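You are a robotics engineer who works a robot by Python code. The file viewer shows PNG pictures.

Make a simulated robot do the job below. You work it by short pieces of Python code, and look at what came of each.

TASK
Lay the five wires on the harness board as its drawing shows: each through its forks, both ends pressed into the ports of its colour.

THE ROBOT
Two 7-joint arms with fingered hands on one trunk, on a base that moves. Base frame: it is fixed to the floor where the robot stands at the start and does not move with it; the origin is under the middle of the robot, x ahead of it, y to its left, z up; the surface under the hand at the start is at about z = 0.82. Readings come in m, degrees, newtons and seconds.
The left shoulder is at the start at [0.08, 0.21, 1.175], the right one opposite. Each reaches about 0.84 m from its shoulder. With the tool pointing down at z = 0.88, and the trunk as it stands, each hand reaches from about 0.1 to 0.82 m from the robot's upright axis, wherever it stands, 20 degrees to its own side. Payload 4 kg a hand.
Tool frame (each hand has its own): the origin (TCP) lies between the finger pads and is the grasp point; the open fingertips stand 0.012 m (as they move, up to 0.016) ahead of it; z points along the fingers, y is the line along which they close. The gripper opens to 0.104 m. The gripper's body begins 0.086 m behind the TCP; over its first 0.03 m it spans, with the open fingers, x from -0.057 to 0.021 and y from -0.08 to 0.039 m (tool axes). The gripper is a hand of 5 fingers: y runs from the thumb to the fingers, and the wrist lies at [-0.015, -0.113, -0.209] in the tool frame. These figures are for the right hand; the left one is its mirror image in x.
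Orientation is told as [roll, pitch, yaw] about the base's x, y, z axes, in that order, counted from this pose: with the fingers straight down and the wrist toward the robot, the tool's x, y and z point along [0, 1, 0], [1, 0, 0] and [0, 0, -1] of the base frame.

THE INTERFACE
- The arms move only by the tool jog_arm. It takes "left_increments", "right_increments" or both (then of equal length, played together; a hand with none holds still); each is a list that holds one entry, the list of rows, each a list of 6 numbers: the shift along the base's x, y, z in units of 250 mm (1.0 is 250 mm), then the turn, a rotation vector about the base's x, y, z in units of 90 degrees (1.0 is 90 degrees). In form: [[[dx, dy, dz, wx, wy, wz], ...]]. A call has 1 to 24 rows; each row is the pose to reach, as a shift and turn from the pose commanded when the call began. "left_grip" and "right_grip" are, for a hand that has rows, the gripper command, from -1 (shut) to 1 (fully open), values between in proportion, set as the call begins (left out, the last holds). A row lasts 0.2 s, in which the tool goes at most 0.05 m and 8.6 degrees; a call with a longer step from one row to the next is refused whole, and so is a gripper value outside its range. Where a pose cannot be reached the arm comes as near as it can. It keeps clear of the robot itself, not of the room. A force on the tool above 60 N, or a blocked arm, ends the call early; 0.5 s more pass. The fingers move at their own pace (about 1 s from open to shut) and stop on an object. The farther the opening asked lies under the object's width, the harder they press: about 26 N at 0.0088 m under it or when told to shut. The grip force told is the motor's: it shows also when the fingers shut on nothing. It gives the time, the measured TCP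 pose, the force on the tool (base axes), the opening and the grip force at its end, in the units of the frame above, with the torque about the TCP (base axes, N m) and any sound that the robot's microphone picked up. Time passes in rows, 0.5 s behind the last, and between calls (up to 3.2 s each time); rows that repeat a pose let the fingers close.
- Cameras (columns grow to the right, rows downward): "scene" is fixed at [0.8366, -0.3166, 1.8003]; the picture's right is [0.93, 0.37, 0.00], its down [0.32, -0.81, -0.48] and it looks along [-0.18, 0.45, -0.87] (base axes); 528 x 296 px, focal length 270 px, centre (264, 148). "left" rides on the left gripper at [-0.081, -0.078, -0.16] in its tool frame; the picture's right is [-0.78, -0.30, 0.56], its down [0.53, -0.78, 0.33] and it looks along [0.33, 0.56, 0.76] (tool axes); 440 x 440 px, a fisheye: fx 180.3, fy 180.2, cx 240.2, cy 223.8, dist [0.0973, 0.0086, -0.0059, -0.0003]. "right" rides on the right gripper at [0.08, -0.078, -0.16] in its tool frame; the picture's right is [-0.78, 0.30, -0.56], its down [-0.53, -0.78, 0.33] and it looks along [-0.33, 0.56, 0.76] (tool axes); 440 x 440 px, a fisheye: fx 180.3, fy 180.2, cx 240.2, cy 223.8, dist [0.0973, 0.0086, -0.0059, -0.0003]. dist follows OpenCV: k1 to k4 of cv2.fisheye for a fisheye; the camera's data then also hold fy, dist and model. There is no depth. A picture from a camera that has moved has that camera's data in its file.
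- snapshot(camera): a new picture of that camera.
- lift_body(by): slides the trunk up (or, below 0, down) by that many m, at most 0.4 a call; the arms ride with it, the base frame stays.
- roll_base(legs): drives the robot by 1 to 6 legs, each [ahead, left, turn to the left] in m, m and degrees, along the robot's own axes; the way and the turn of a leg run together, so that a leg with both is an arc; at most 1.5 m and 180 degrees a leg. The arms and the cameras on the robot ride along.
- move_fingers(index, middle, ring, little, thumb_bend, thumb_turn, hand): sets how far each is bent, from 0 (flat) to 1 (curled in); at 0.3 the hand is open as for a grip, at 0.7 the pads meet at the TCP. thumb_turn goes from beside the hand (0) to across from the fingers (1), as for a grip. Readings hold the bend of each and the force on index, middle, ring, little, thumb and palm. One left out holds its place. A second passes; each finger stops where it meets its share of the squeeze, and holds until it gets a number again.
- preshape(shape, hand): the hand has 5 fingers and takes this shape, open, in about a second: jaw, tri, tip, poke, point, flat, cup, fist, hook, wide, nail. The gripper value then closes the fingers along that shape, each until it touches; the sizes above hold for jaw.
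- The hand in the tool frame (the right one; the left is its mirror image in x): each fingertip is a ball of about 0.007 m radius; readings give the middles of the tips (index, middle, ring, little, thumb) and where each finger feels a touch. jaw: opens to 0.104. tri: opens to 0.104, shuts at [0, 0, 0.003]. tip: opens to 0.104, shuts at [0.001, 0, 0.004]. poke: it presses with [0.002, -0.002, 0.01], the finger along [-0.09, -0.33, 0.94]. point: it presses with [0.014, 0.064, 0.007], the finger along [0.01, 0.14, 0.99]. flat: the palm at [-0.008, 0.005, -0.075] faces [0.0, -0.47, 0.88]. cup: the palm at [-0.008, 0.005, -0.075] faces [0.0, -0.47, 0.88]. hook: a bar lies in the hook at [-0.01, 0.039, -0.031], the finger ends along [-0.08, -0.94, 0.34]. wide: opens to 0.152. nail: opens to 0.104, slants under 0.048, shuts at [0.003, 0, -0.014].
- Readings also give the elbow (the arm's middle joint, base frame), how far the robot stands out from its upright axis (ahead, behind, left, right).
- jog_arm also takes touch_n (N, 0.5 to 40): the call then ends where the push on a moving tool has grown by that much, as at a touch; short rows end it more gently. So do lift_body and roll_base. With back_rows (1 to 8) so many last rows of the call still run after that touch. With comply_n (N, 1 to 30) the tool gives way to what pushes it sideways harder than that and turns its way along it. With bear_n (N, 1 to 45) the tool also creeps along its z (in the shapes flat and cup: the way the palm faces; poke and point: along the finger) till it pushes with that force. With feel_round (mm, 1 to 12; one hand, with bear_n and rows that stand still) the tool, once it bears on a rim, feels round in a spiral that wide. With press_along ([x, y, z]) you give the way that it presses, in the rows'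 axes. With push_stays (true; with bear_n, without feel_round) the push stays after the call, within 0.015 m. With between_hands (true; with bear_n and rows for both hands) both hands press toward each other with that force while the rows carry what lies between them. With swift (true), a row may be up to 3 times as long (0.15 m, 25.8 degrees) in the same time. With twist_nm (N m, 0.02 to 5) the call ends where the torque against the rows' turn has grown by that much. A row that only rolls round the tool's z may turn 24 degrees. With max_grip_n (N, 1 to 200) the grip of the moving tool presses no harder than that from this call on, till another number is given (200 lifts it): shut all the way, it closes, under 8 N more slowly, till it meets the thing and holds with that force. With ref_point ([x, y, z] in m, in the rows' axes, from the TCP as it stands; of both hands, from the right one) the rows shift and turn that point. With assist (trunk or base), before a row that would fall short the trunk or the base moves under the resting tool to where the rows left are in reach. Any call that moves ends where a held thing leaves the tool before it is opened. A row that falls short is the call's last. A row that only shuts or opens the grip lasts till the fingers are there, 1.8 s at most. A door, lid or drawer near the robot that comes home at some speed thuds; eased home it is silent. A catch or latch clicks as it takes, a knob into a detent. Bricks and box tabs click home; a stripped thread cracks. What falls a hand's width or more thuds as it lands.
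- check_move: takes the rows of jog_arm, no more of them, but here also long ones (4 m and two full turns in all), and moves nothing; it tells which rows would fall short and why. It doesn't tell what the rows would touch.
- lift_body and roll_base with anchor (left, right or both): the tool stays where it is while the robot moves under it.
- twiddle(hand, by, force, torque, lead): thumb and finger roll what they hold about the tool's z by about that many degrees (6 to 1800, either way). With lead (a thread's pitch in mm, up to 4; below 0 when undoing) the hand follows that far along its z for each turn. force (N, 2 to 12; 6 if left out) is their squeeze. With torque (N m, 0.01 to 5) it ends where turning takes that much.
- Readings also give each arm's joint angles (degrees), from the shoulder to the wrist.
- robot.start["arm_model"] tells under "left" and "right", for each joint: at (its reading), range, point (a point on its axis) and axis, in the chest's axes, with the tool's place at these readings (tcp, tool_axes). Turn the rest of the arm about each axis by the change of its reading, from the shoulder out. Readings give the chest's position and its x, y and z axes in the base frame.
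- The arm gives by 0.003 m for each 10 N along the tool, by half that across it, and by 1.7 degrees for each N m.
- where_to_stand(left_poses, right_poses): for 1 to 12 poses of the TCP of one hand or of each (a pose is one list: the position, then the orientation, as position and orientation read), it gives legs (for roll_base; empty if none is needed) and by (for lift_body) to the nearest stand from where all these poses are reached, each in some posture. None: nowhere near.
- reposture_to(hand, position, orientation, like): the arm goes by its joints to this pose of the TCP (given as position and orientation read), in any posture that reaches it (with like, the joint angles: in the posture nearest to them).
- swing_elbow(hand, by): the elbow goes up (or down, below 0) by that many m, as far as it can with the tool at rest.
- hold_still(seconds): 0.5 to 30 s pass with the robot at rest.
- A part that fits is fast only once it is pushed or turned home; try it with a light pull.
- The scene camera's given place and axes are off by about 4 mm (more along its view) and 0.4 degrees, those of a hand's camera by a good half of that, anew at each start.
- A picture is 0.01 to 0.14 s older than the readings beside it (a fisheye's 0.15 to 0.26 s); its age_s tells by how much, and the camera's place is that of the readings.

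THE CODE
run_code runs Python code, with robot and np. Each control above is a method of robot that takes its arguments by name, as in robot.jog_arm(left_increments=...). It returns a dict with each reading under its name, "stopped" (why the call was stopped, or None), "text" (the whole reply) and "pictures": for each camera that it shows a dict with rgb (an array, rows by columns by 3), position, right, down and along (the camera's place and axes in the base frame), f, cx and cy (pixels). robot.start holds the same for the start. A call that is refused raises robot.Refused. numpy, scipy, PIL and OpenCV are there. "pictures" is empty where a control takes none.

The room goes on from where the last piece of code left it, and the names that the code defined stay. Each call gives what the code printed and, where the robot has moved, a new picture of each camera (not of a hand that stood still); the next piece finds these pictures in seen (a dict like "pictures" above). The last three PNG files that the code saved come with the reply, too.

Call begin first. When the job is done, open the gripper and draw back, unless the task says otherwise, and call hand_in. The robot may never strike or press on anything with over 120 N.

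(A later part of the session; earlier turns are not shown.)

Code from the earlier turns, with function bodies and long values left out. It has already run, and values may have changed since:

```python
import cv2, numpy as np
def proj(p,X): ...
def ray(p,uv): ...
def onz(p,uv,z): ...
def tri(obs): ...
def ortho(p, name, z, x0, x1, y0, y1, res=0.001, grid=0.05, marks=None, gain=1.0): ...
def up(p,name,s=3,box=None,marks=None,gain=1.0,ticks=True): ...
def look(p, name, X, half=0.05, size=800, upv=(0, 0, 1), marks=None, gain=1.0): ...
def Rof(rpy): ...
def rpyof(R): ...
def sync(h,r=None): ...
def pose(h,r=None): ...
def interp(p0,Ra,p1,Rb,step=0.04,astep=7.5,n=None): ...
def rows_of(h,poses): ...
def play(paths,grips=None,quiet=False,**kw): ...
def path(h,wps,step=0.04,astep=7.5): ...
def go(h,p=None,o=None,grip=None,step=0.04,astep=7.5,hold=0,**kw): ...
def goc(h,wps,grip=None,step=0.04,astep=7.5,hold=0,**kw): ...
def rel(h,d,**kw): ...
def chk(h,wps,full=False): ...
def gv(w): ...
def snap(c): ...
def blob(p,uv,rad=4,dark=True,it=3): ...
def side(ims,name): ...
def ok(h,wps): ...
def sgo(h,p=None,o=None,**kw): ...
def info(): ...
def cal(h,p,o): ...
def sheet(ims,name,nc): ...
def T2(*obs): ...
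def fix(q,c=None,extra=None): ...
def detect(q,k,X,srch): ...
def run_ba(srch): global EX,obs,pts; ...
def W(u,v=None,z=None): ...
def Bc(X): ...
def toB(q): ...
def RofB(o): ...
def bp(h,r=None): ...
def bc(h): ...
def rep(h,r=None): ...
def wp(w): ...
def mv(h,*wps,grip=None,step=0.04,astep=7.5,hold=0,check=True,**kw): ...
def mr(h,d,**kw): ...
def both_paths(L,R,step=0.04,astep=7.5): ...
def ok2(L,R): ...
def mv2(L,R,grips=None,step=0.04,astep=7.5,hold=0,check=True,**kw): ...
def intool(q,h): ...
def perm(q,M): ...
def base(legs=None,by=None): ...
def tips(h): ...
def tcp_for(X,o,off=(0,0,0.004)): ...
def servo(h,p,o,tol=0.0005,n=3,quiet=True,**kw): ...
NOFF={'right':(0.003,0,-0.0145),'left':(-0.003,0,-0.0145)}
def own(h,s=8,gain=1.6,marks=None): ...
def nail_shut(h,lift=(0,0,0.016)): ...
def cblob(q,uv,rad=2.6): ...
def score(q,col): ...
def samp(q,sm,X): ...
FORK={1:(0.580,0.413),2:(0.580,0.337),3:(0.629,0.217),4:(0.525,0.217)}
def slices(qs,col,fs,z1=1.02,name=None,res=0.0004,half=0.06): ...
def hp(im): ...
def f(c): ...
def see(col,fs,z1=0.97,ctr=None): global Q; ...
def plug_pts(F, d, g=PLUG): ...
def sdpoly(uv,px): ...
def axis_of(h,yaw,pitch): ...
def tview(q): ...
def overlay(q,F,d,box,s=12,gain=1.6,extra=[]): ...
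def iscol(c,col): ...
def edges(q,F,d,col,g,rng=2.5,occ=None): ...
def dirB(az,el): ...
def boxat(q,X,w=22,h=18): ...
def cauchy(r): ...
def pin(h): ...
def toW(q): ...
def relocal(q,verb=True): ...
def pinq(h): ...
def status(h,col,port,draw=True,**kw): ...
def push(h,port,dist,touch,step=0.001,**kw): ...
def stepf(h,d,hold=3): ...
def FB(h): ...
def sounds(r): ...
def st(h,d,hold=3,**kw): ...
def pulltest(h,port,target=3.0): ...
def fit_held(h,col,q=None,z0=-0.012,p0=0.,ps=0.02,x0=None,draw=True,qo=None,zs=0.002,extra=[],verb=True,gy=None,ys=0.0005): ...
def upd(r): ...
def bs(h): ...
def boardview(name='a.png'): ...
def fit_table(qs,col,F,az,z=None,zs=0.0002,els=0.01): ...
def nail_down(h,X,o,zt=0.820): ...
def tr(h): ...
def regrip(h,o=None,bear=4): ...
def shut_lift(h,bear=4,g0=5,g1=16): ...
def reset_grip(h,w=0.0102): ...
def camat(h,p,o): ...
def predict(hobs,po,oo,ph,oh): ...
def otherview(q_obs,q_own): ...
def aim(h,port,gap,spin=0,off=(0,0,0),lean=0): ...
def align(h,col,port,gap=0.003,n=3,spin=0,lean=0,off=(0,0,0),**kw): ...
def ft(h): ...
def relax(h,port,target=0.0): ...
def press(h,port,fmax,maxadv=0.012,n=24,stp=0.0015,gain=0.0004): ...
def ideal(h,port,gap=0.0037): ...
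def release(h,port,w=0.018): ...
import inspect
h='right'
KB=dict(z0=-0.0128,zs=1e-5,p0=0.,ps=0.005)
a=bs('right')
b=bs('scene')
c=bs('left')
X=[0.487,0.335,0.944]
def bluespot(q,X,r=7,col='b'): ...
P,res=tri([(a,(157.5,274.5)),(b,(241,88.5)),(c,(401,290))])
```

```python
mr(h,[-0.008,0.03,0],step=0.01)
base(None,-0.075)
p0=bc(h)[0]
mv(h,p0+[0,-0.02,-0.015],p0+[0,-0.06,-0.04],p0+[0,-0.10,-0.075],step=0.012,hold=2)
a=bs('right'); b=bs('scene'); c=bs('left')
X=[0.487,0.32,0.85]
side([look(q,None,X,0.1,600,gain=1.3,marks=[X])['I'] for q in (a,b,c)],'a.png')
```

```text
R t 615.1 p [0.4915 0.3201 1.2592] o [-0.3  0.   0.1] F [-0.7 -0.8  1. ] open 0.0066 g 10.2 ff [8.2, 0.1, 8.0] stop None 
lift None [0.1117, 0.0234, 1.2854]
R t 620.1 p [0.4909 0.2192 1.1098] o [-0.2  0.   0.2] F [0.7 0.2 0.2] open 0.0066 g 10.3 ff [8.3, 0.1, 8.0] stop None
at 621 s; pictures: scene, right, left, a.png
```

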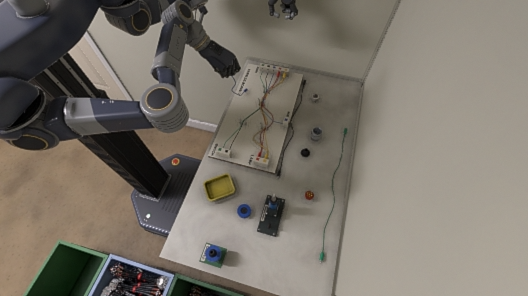

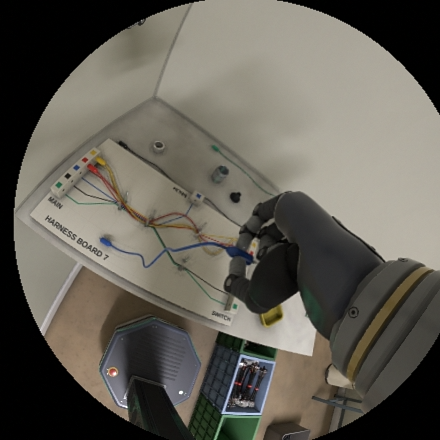

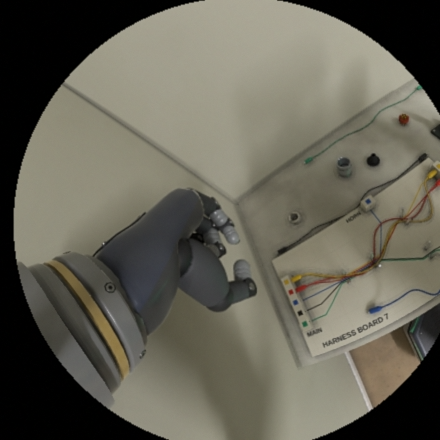

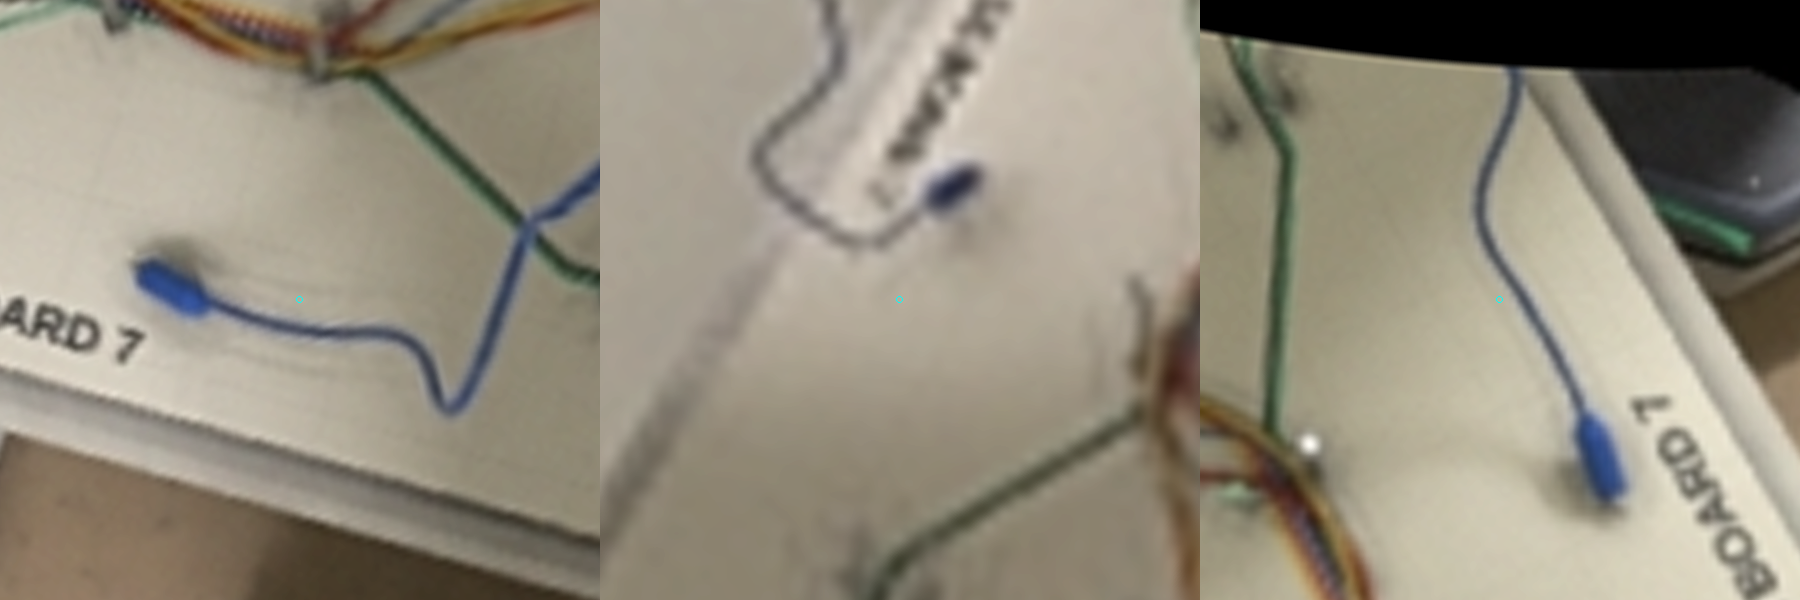

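```python
mr(h,[0.003,-0.04,-0.03],step=0.012)
base(None,-0.065)
mv(h,[0.495,0.12,0.975],[0.495,0.085,0.95],step=0.012,hold=2); tr(h)
mv('left',([0.50,0.42,1.04],[0,0,0]),([0.495,0.395,0.93],[0,0,0]),grip=gv(0.022),hold=2)
info()
c=bs('left'); a=bs('right')
side([ortho(q,'I',0.841,0.43,0.62,0.22,0.46,0.0003,0.02,gain=1.4) for q in (c,a)],'a.png')
```

```text
R t 623.8 p [0.4945 0.1799 1.0795] o [-0.2  0.   0.1] F [0.8 0.1 0.4] open 0.0064 g 9.9 ff [9.0, 0.0, 8.8] stop None 
lift None [0.1131, 0.0218, 1.2215]
R t 628.5 p [0.4939 0.0855 0.9495] o [-0.2  0.   0.2] F [ 0.5 -0.8  0.4] open 0.0057 g 9.6 ff [8.5, 0.1, 7.9] stop None 
    g 9.6 touch [[0.0016, 0.0049, -0.0111], [0.0032, -0.0056, -0.012]] tips [0.0032, 0.0092, -0.0124] [0.0046, -0.0109, -0.0153]
L t 630.5 p [0.4954 0.3953 0.9297] o [ 0.  -0.2  0.6] F [ 0.2 -0.6 -0.1] open 0.0218 g 0.0 ff [0.1, 0.0, 0.0] stop None 
   left_elbow [0.1289, 0.352, 0.9464]
   right_elbow [0.5054, -0.1633, 1.1764]
   left_joint angles [98.2, 26.0, -62.8, 117.7, 40.3, -90.7, -15.2]
   right_joint angles [-2.4, 81.4, -96.4, 104.8, 44.7, -97.4, 106.6]
   stands out [0.443, 0.27, 0.449, 0.278]
   robot x, y, heading [0.1074, 0.0206, 5.0]
   chest position [0.1139, 0.0226, 1.2192]
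   trunk travel left (down, up) [-0.595, 0.245]
at 630 s; pictures: scene, right, left, a.png
```

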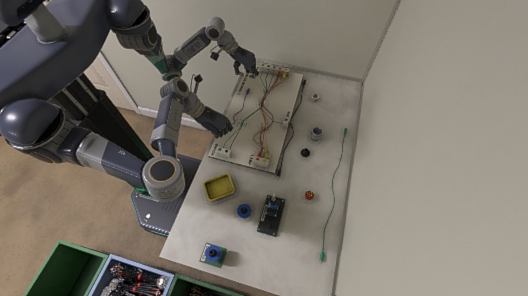

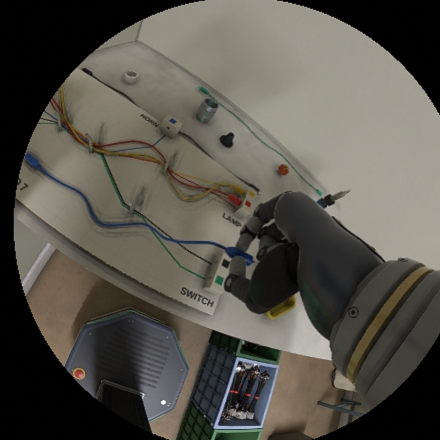

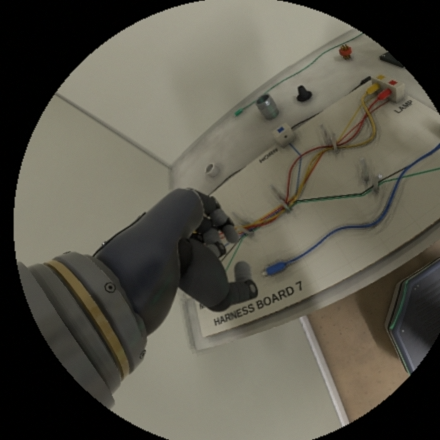

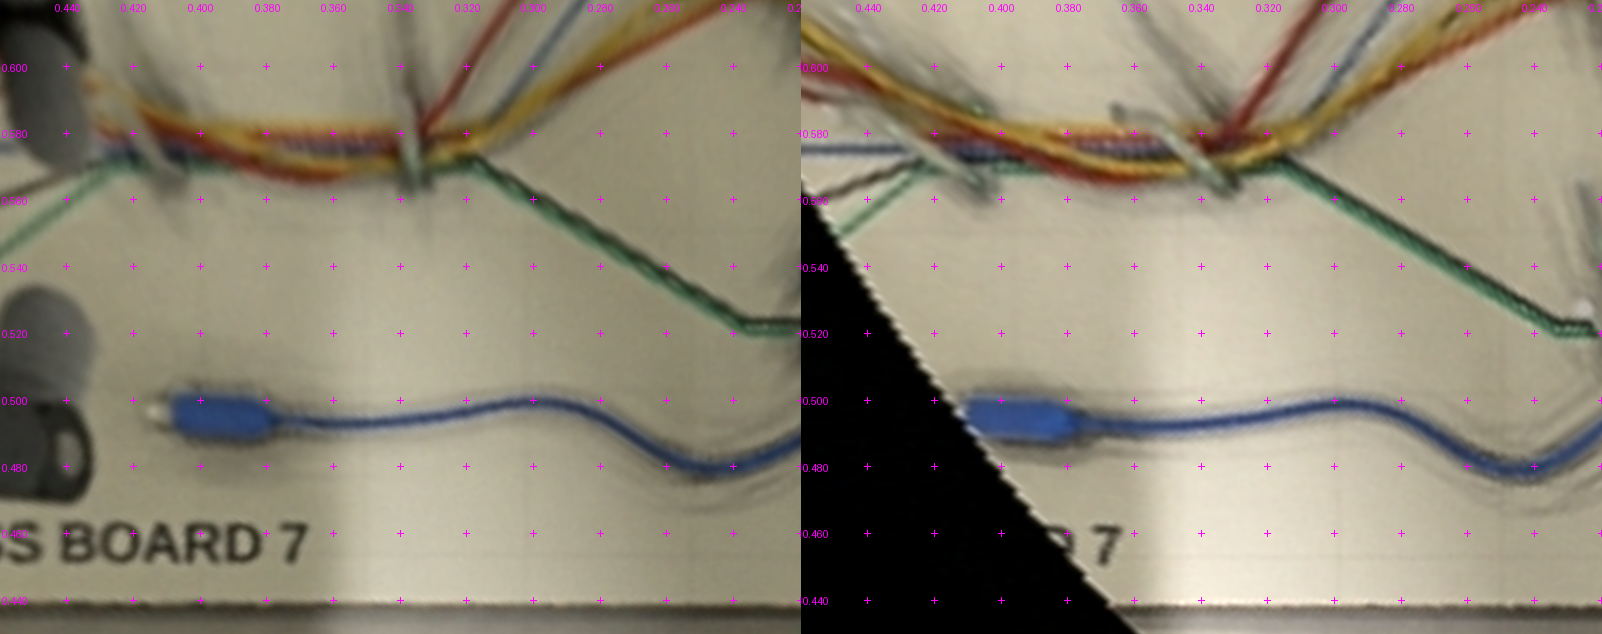

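```python
h='left'
F,d,E=fit_table([c],'b',[0.496,0.408],87,z=0.841)
X=F-d*0.0145; az=np.degrees(np.arctan2(d[1],d[0])); o=[0,0,az-90]
mv(h,(tcp_for([X[0]-0.001,X[1],0.91],o,NOFF[h]),o),step=0.02,hold=1)
mv(h,(tcp_for([X[0]-0.001,X[1],0.868],o,NOFF[h]),o),step=0.01,hold=2,touch_n=3); ft(h)
q=relocal(bs(h)); F,d,E=fit_table([q],'b',F,az,z=0.841); 
side([overlay(q,F,d,boxat(q,F-d*0.012)),look(q,None,[0.54,0.41,0.86],0.06,600,gain=1.4)['I'],look(bs('scene'),None,[0.54,0.41,0.86],0.08,600,gain=1.4)['I']],'a.png')
```

```text
n [75] inl 76 F [0.4957 0.4061 0.841 ] az,el [86.9 -0. ]
L t 631.5 p [0.4945 0.3931 0.8953] o [-0.1 -0.2 -2.9] F [ 0.2  0.4 -0.8] open 0.0218 g 0.0 ff [0.0, 0.0, 0.0] stop None 
L t 633.7 p [0.4945 0.3943 0.8521] o [-0.1 -0.2 -2.8] F [0.4 0.3 0. ] open 0.0218 g 0.1 ff [0.0, 0.0, 0.0] stop None 
   F [-0.  -0.   0.1] ff [0.0, 0.0, 0.0, 0.1, 0.0, 0.1] touch None
  reloc [ 0.0001 -0.0005  0.0005 -0.0002 -0.0004 -0.0004] {'H': [-0.0, 0.0], 'qH': [0.0, -0.1]}
  n [69] inl 68 F [0.4955 0.4067 0.841 ] az,el [87.1  0. ]
at 634 s; pictures: scene, left, a.png
```

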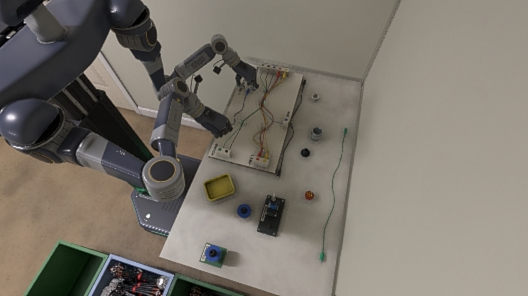

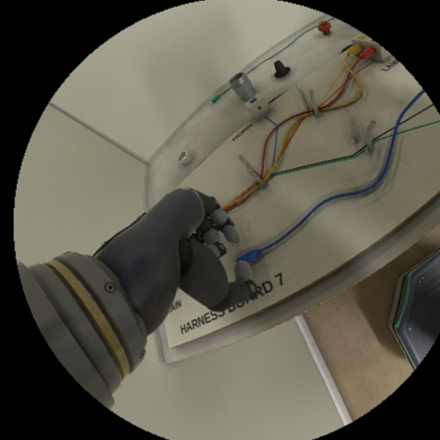

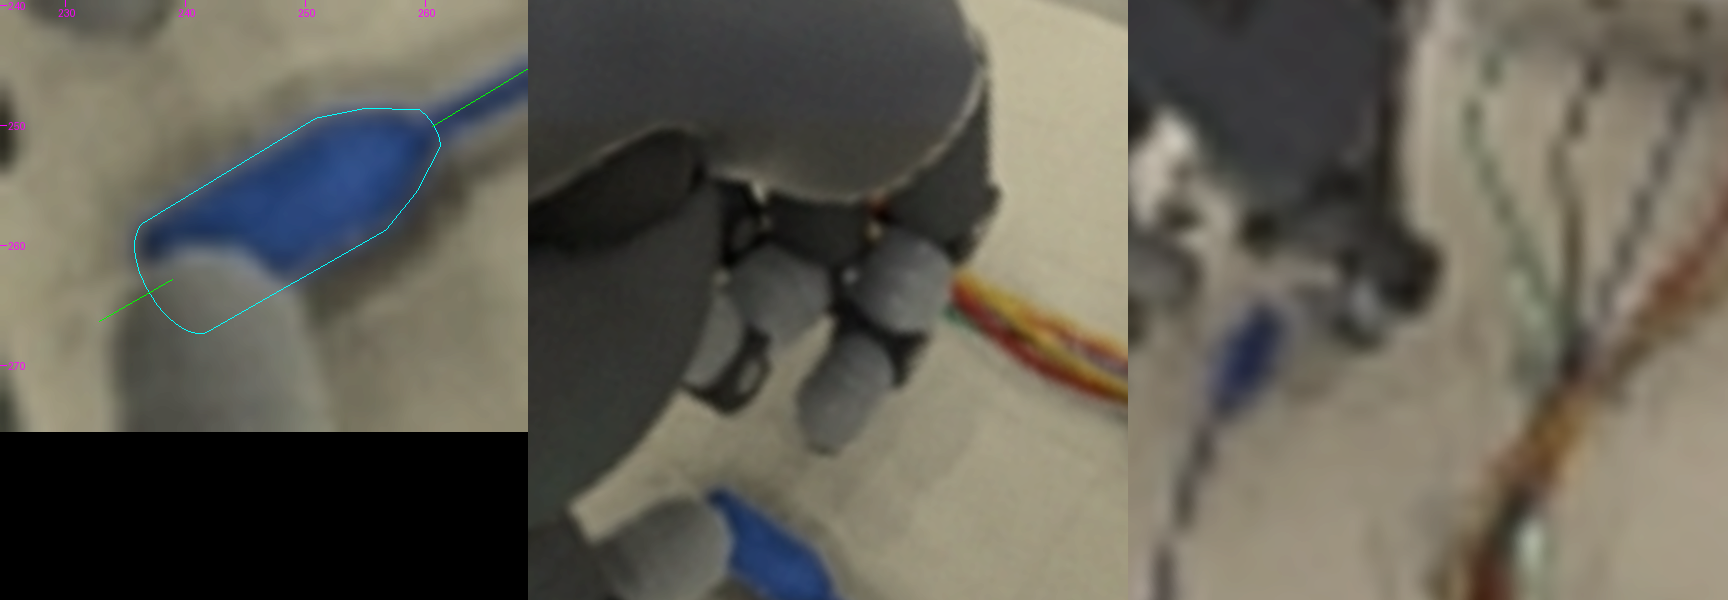

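```python
X=F-d*0.0155
nail_down(h,X,o,zt=0.835); ft(h)
```

```text
err [-0.0005  0.0003 -0.0127]
L t 637.4 p [0.4939 0.3927 0.8274] o [-0.2 -0.3 -2.9] F [-1.2 -1.   4.5] open 0.0227 g 0.2 ff [2.3, 0.0, 2.1] stop None 
  tips (array([0.5113, 0.3899, 0.8412]), array([0.4757, 0.3916, 0.8422]))
   F [ 0.1 -0.3  1.7] ff [2.3, 0.0, 0.0, 0.0, 2.1, 0.1] touch [[-0.0061, 0.0142, -0.0069], None, None, None, [-0.0008, -0.0198, -0.0085]]
at 637 s; pictures: scene, left
```

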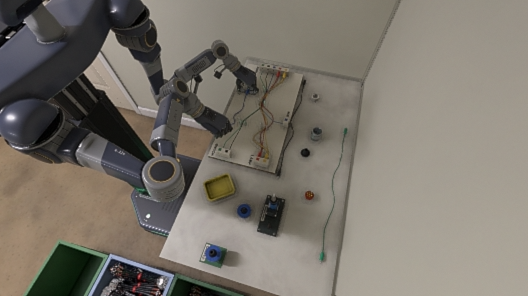

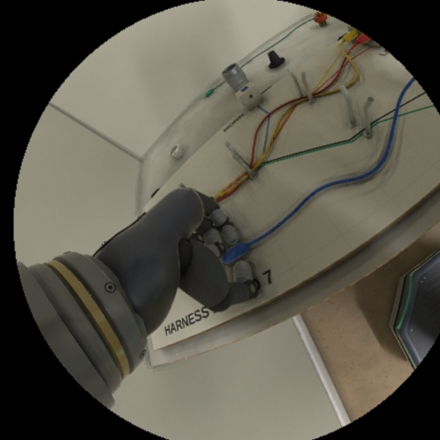

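```python
nail_shut(h); tr(h)
side([fit_held('left','b',**KB),fit_held('right','b',**KB)],'a.png'); tr('right')
```

```text
L t 639.5 p [0.4941 0.3924 0.8273] o [-0.2 -0.3 -2.9] F [-0.  -2.3  2.9] open 0.0085 g 5.3 ff [5.9, 0.0, 4.8] stop None 
  tips (array([0.5035, 0.3883, 0.8421]), array([0.4808, 0.391 , 0.8425]))
L t 640.6 p [0.4951 0.3933 0.8426] o [-0.1 -0.2 -2.9] F [ 0.1 -0.4  0.2] open 0.008 g 4.5 ff [3.5, 0.0, 3.5] stop None 
L t 641.4 p [0.495  0.3935 0.8425] o [-0.1 -0.2 -2.9] F [ 0.2 -0.2  0.2] open 0.0061 g 10.0 ff [9.0, 0.1, 9.0] stop None 
    g 10.0 touch [[-0.003, 0.0045, -0.014], [-0.0032, -0.0076, -0.0154]] tips [-0.0039, 0.0088, -0.0143] [-0.0036, -0.012, -0.0156]
  left inl 63 / 81 grip y,z [-0.0015 -0.0128] fing y -0.0016 sep 0.0208 front 0.0167 yaw,pitch [2.3 0. ] tip [ 0.0221 -0.0005 -0.0128]
  right inl 68 / 83 grip y,z [-0.0035 -0.0128] fing y -0.0014 sep 0.021 front 0.0141 yaw,pitch [4.4 0. ] tip [-0.0195 -0.0018 -0.0128]
    g 9.9 touch [[0.0011, 0.0031, -0.0101], [0.0031, -0.0069, -0.0118]] tips [0.0038, 0.0091, -0.0144] [0.0027, -0.0119, -0.0147]
at 641 s; pictures: scene, left, a.png
```

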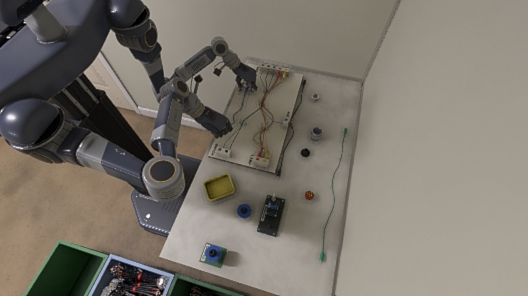

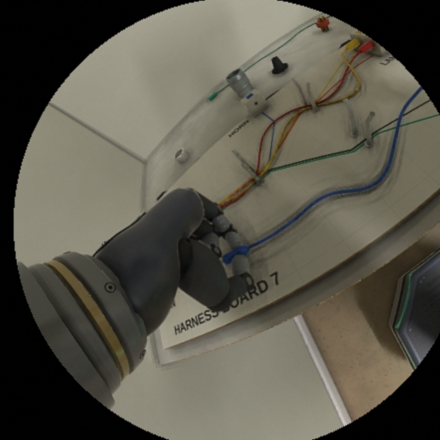

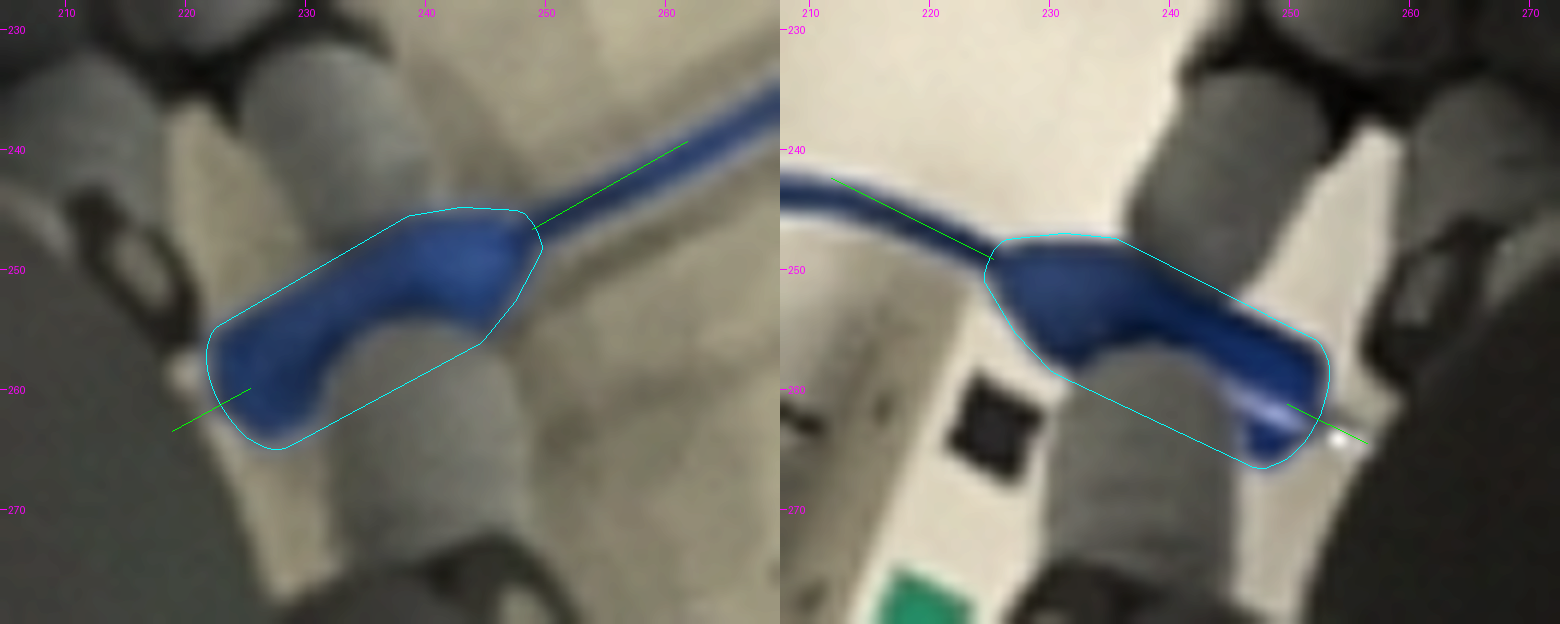

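```python
mv2([([0.495,0.40,0.92],[0,0,0]),([0.495,0.42,0.99],[0,0,0])],[([0.495,0.085,0.97],[0,0,0]),([0.495,0.085,0.99],[0,0,0])],step=0.015)
mv2([([0.579,0.503,0.98],[0,0,0])],[([0.579,0.168,0.98],[0,0,0])],step=0.015,hold=3)
tr('left'); tr('right'); info()
see('b',['F1','F2'])
```

```text
L t 644.1 p [0.495  0.4207 0.9886] o [0.1 0.2 0.1] F [-0.9 -0.4 -0.5] open 0.0062 g 10.1 ff [9.0, 0.0, 9.1] stop None 
R t 644.1 p [0.4946 0.0852 0.9892] o [-0.3  0.   0.2] F [ 0.9 -0.6  0.3] open 0.0057 g 10.5 ff [8.8, 0.0, 8.2] stop None 
L t 647.5 p [0.5793 0.5053 0.9799] o [0.2 0.1 0.1] F [ 0.5 -0.  -0.3] open 0.0061 g 10.0 ff [8.7, 0.0, 8.8] stop None 
R t 647.5 p [0.5773 0.1676 0.9805] o [-0.2  0.   0.2] F [ 1.2  0.9 -0.2] open 0.0057 g 10.2 ff [8.8, 0.0, 8.3] stop None 
    g 10.0 touch [[-0.0029, 0.003, -0.0141], [-0.0029, -0.0068, -0.0152]] tips [-0.0039, 0.0088, -0.0143] [-0.0021, -0.0122, -0.0152]
    g 10.2 touch [[0.0017, 0.0042, -0.0095], [0.0018, -0.0069, -0.0122]] tips [0.0038, 0.0091, -0.0144] [0.0027, -0.0119, -0.0147]
   left_elbow [0.2088, 0.4369, 1.0057]
   right_elbow [0.4992, -0.106, 1.1954]
   left_joint angles [71.5, 46.2, -34.7, 88.3, 45.7, -90.9, -22.1]
   right_joint angles [-14.1, 84.7, -90.5, 76.9, 48.0, -89.2, 91.5]
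   stands out [0.519, 0.27, 0.559, 0.286]
   robot x, y, heading [0.1074, 0.0206, 5.0]
   chest position [0.1125, 0.0217, 1.2253]
   trunk travel left (down, up) [-0.595, 0.245]
Traceback (most recent call last):
  File "code125", line 4, in <module>
    see('b',['F1','F2'])
    ~~~^^^^^^^^^^^^^^^^^
  File "code36", line 5, in see
    slices(Q,col,fs,z1,'a.png',res=0.0003)
    ~~~~~~^^^^^^^^^^^^^^^^^^^^^^^^^^^^^^^^
  File "code34", line 38, in slices
    u0,v=FORK[f_]; us=np.arange(u0-half,u0+half,res); zs=np.arange(z1,0.825,-res)
         ~~~~^^^^
KeyError: 'F1'
at 647 s; pictures: scene, right, left
```

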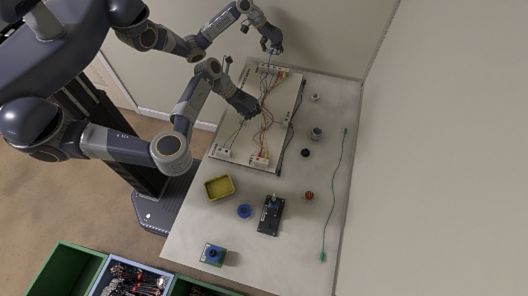

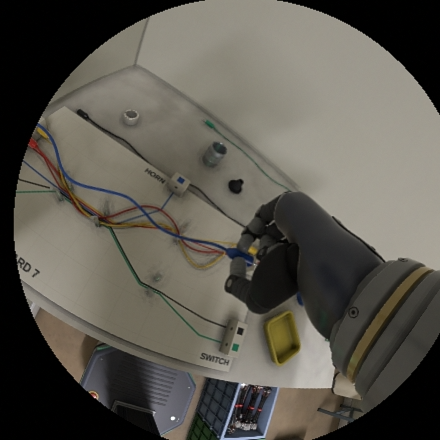

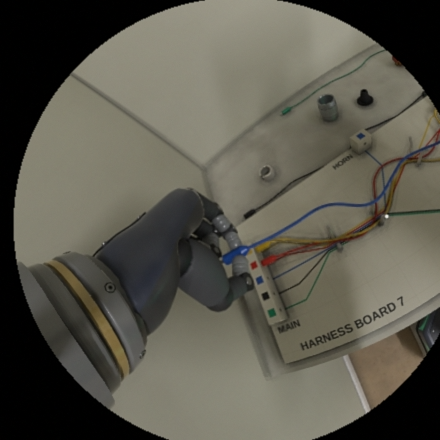

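```python
print(FORK)
mv2([([0.579,0.503,0.95],[0,0,0])],[([0.579,0.168,0.95],[0,0,0])],step=0.015,hold=3)
fk=list(FORK); see('b',fk[:2])
```

```text
{1: (0.58, 0.413), 2: (0.58, 0.337), 3: (0.629, 0.217), 4: (0.525, 0.217)}
L t 648.6 p [0.5787 0.5053 0.9506] o [0.2 0.1 0.1] F [-0.5 -0.2 -0.1] open 0.0067 g 9.9 ff [9.3, 0.0, 9.3] stop None 
R t 648.6 p [0.5778 0.1689 0.9495] o [-0.3  0.   0.2] F [0.9 0.3 0.4] open 0.0057 g 10.2 ff [8.8, 0.1, 8.2] stop None
at 649 s; pictures: scene, right, left, a.png, b.png
```

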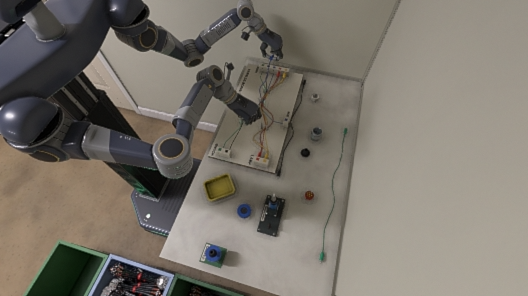

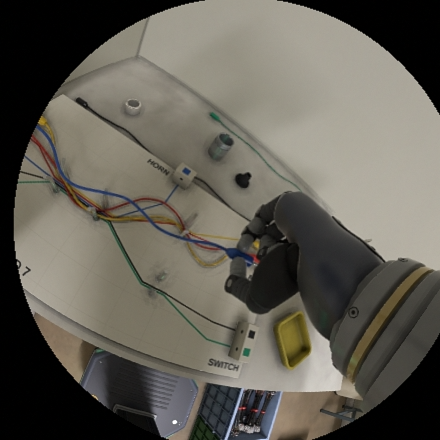

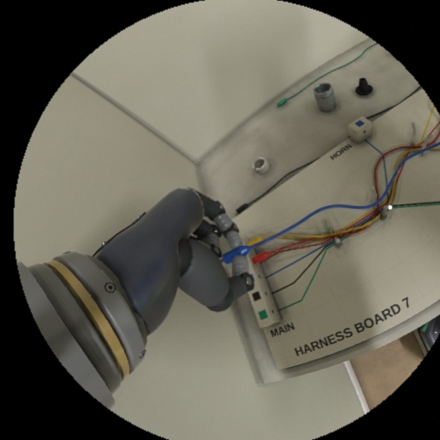

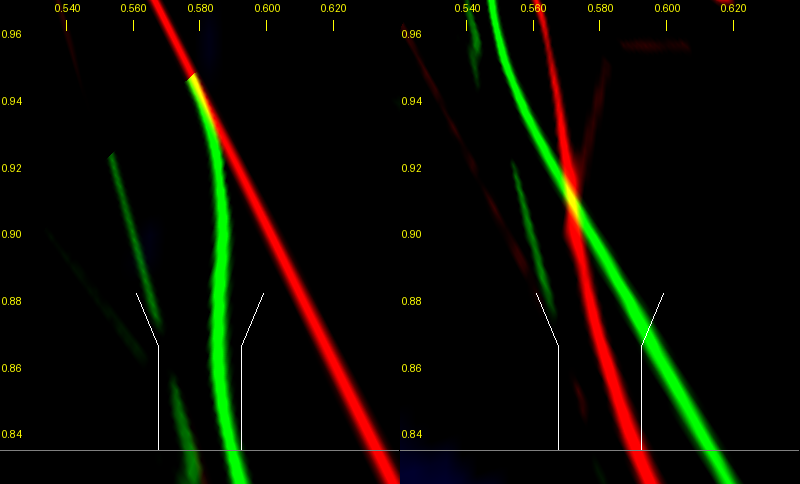

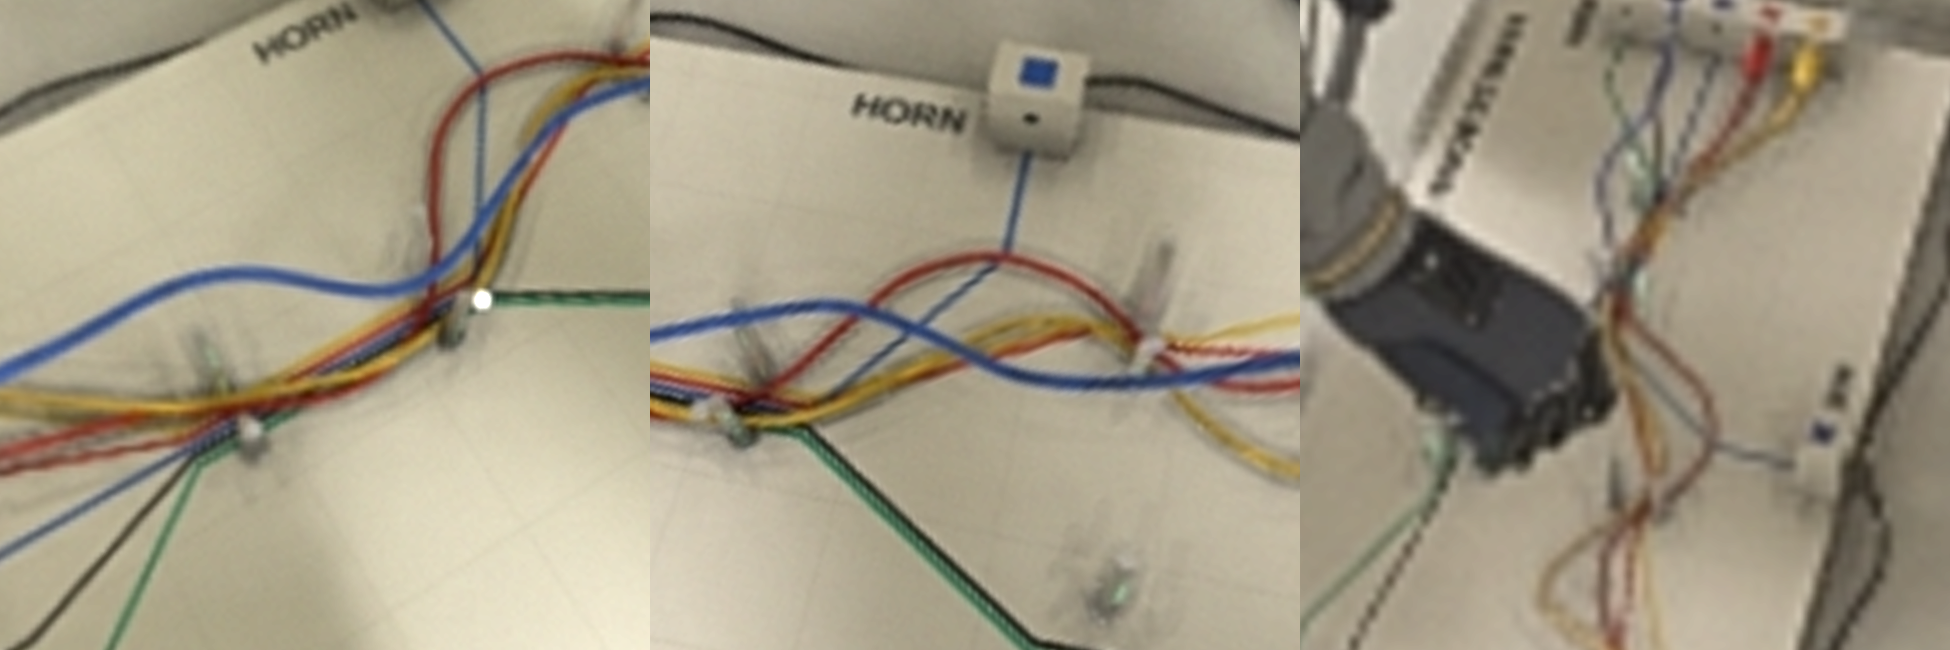

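```python
mv2([([0.579,0.503,0.925],[0,0,0]),([0.579,0.501,0.895],[0,0,0])],[([0.588,0.170,0.93],[0,0,0]),([0.588,0.174,0.91],[0,0,0])],step=0.01,hold=3)
see('b',[1,2],0.93)
```

```text
L t 650.7 p [0.5795 0.5011 0.8945] o [0.2 0.1 0.1] F [-0.6  0.2  0.3] open 0.0061 g 10.2 ff [8.9, 0.0, 9.0] stop None 
R t 650.7 p [0.5865 0.1737 0.9109] o [-0.2  0.   0.2] F [ 0.2  0.1 -1. ] open 0.0057 g 10.1 ff [8.8, 0.1, 8.2] stop None
at 651 s; pictures: scene, right, left, a.png, b.png
```

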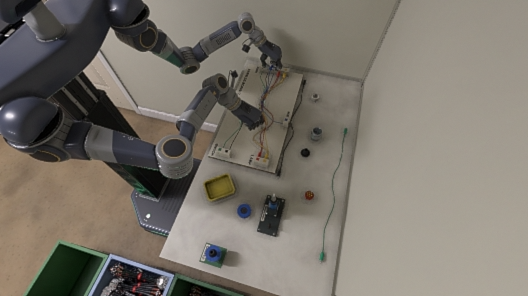

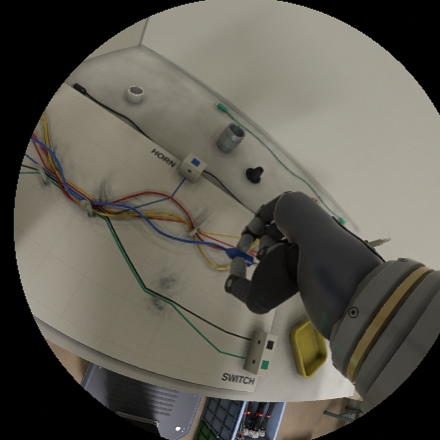

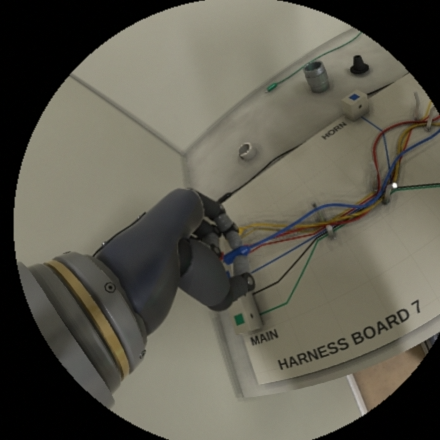

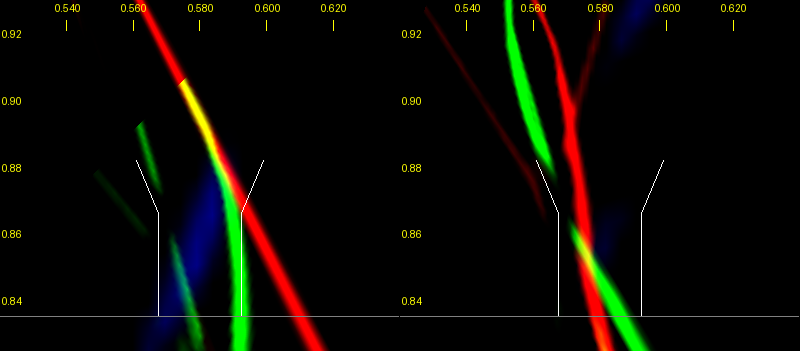

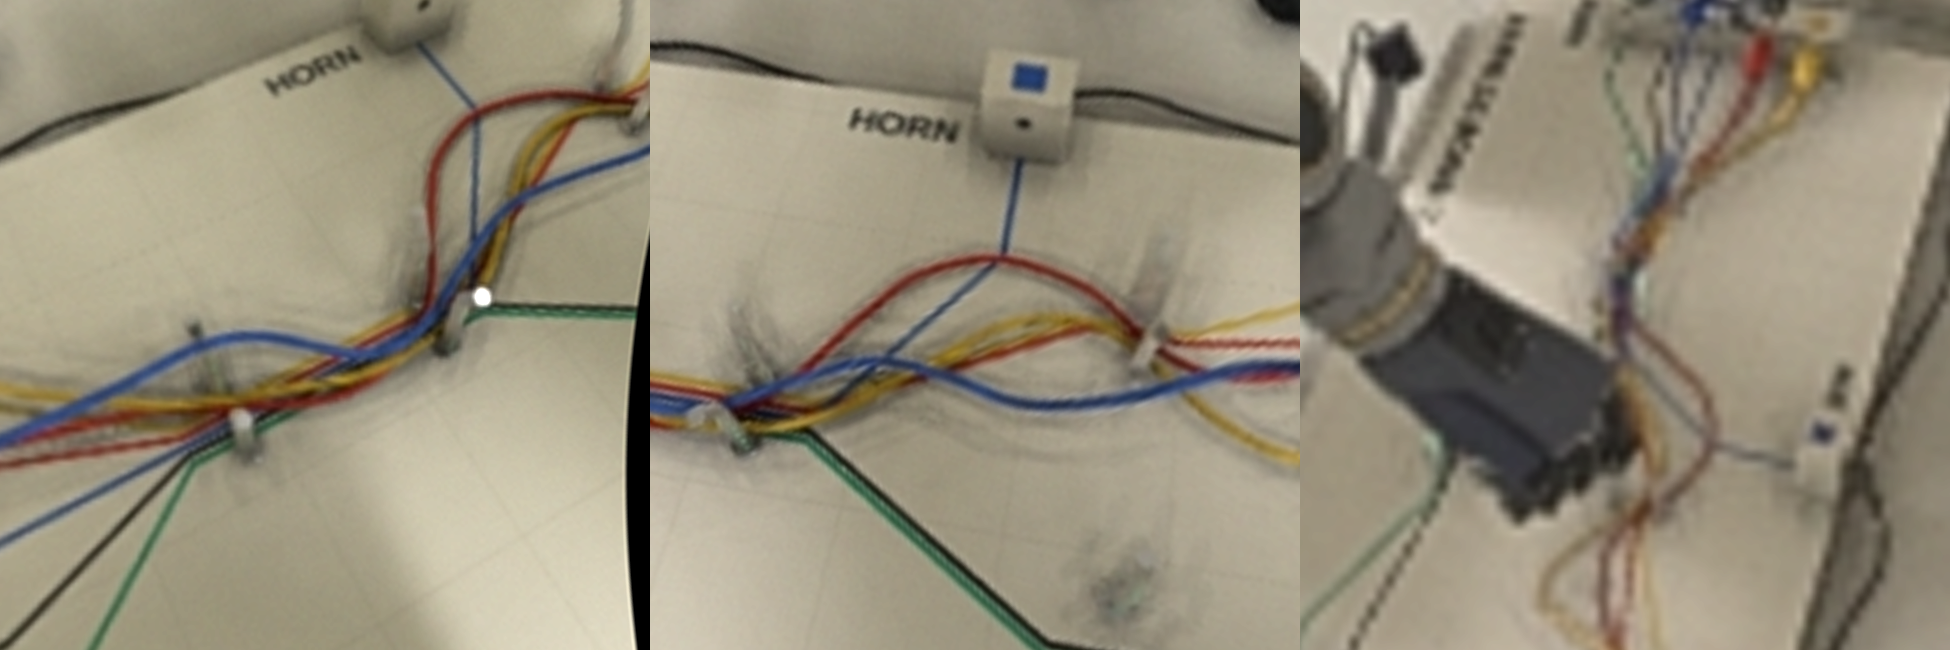

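```python
h='left'
fit_held(h,'b',draw=False,**KB)
p,R=aim(h,'Mb',0.010,spin=-21); print(p,rpyof(R))
print(ok(h,[wp((p+[-0.006,0,0.03],R)),wp((p,R))]))
mv2([(p+[-0.005,0,0.035],R)],[([0.586,0.174,0.905],[0,0,0])],step=0.01,astep=3,hold=2)
ft(h); info(); see('b',[1,2],0.93)
```

```text
left inl 66 / 85 grip y,z [-0.002  -0.0128] fing y -0.0028 sep 0.0217 front 0.0155 yaw,pitch [2.8 0. ] tip [ 0.021  -0.0007 -0.0128]
[0.5863 0.5057 0.843 ] [ -1.0649 -20.9736   3.0404]
True
L t 652.8 p [0.5811 0.5062 0.8774] o [ -1.  -20.6   3.4] F [-0.7 -0.3 -0.3] open 0.0057 g 10.2 ff [8.9, 0.1, 9.0] stop None 
R t 652.8 p [0.5841 0.1747 0.9062] o [-0.3  0.   0.2] F [-0.4 -0.2 -0.7] open 0.0057 g 10.8 ff [8.8, 0.1, 8.2] stop None 
   F [ 0.   0.1 -0.3] ff [8.9, 0.1, 0.0, 0.0, 9.0, 0.1] touch [[-0.0042, 0.004, -0.0143], None, None, None, [-0.0041, -0.0066, -0.0138]]
   left_elbow [0.1707, 0.3249, 0.9365]
   right_elbow [0.4886, -0.0966, 1.1584]
   left_joint angles [79.4, 20.4, -31.4, 87.5, 52.1, -63.1, -47.8]
   right_joint angles [-16.3, 77.0, -95.1, 70.4, 41.9, -81.5, 93.7]
   stands out [0.526, 0.27, 0.562, 0.288]
   robot x, y, heading [0.1074, 0.0206, 5.0]
   chest position [0.1122, 0.0215, 1.2252]
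   trunk travel left (down, up) [-0.6, 0.24]
at 653 s; pictures: scene, right, left, a.png, b.png
```

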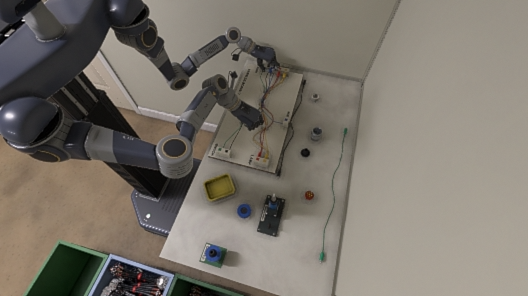

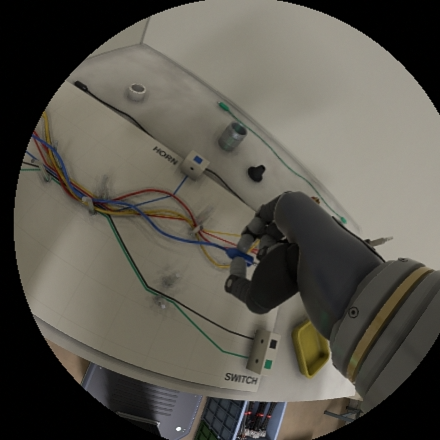

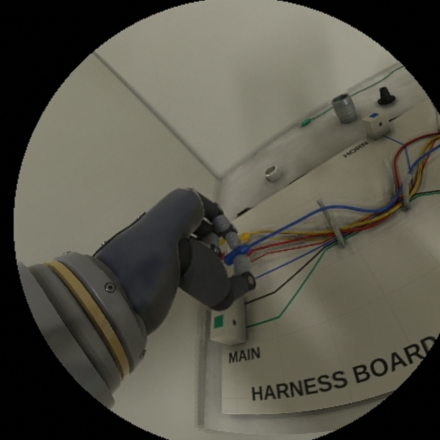

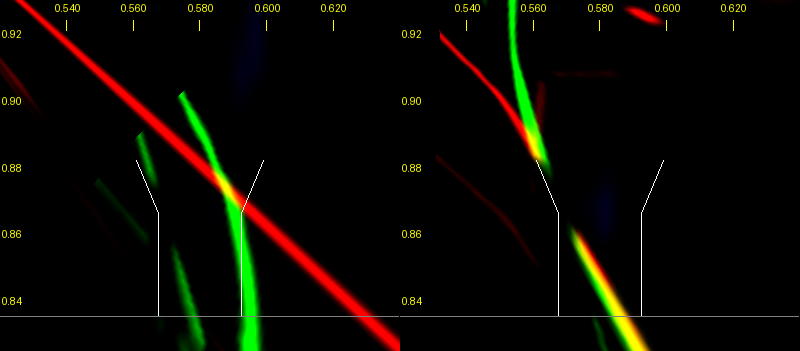

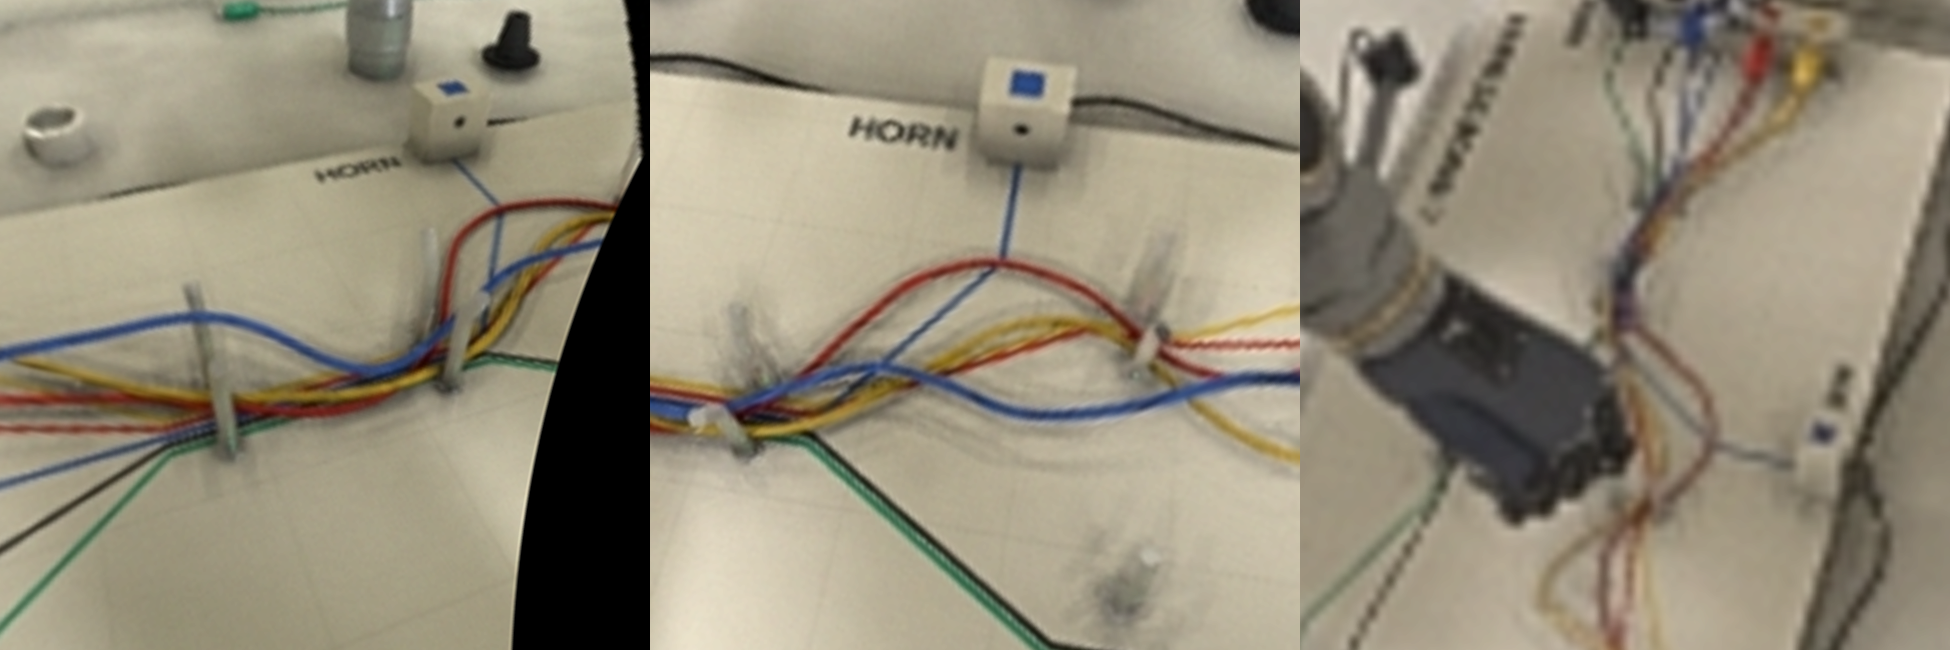

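```python
r=mv(h,(p+[-0.004,0,0.012],R),step=0.004,hold=1,touch_n=3); ft(h)
if not r['stopped']:
    r=mv(h,(p+[-0.001,0,0.002],R),step=0.002,hold=2,touch_n=2); ft(h)
e,I=status(h,'b','Mb',**KB); see('b',[1,2],0.93); I.save('c.png')
```

```text
L t 654.6 p [0.5829 0.507  0.8529] o [ -1.  -20.6   3.3] F [-0.2  0.5 -0.1] open 0.0057 g 9.8 ff [9.0, 0.1, 9.1] stop None 
   F [-0.2  0.5 -0.1] ff [9.0, 0.1, 0.1, 0.1, 9.1, 0.0] touch [[-0.0043, 0.004, -0.0147], None, None, None, [-0.0026, -0.0069, -0.0137]]
L t 656.4 p [0.5856 0.5077 0.8438] o [ -1.  -20.6   3.3] F [ 0.2 -0.2  0.4] open 0.0057 g 9.6 ff [9.0, 0.0, 9.0] stop None 
   F [-0.1  0.7 -0.4] ff [9.0, 0.0, 0.0, 0.1, 9.0, 0.1] touch [[-0.0035, 0.0044, -0.0138], None, None, None, [-0.0028, -0.007, -0.0141]]
  left inl 60 / 83 grip y,z [-0.0018 -0.0128] fing y -0.0023 sep 0.0217 front 0.0158 yaw,pitch [-0.7  0. ] tip [ 0.0213 -0.0021 -0.0128]
   pin-hole [-0.0021 -0.0089  0.    ]
at 656 s; pictures: scene, left, a.png, b.png, c.png
```

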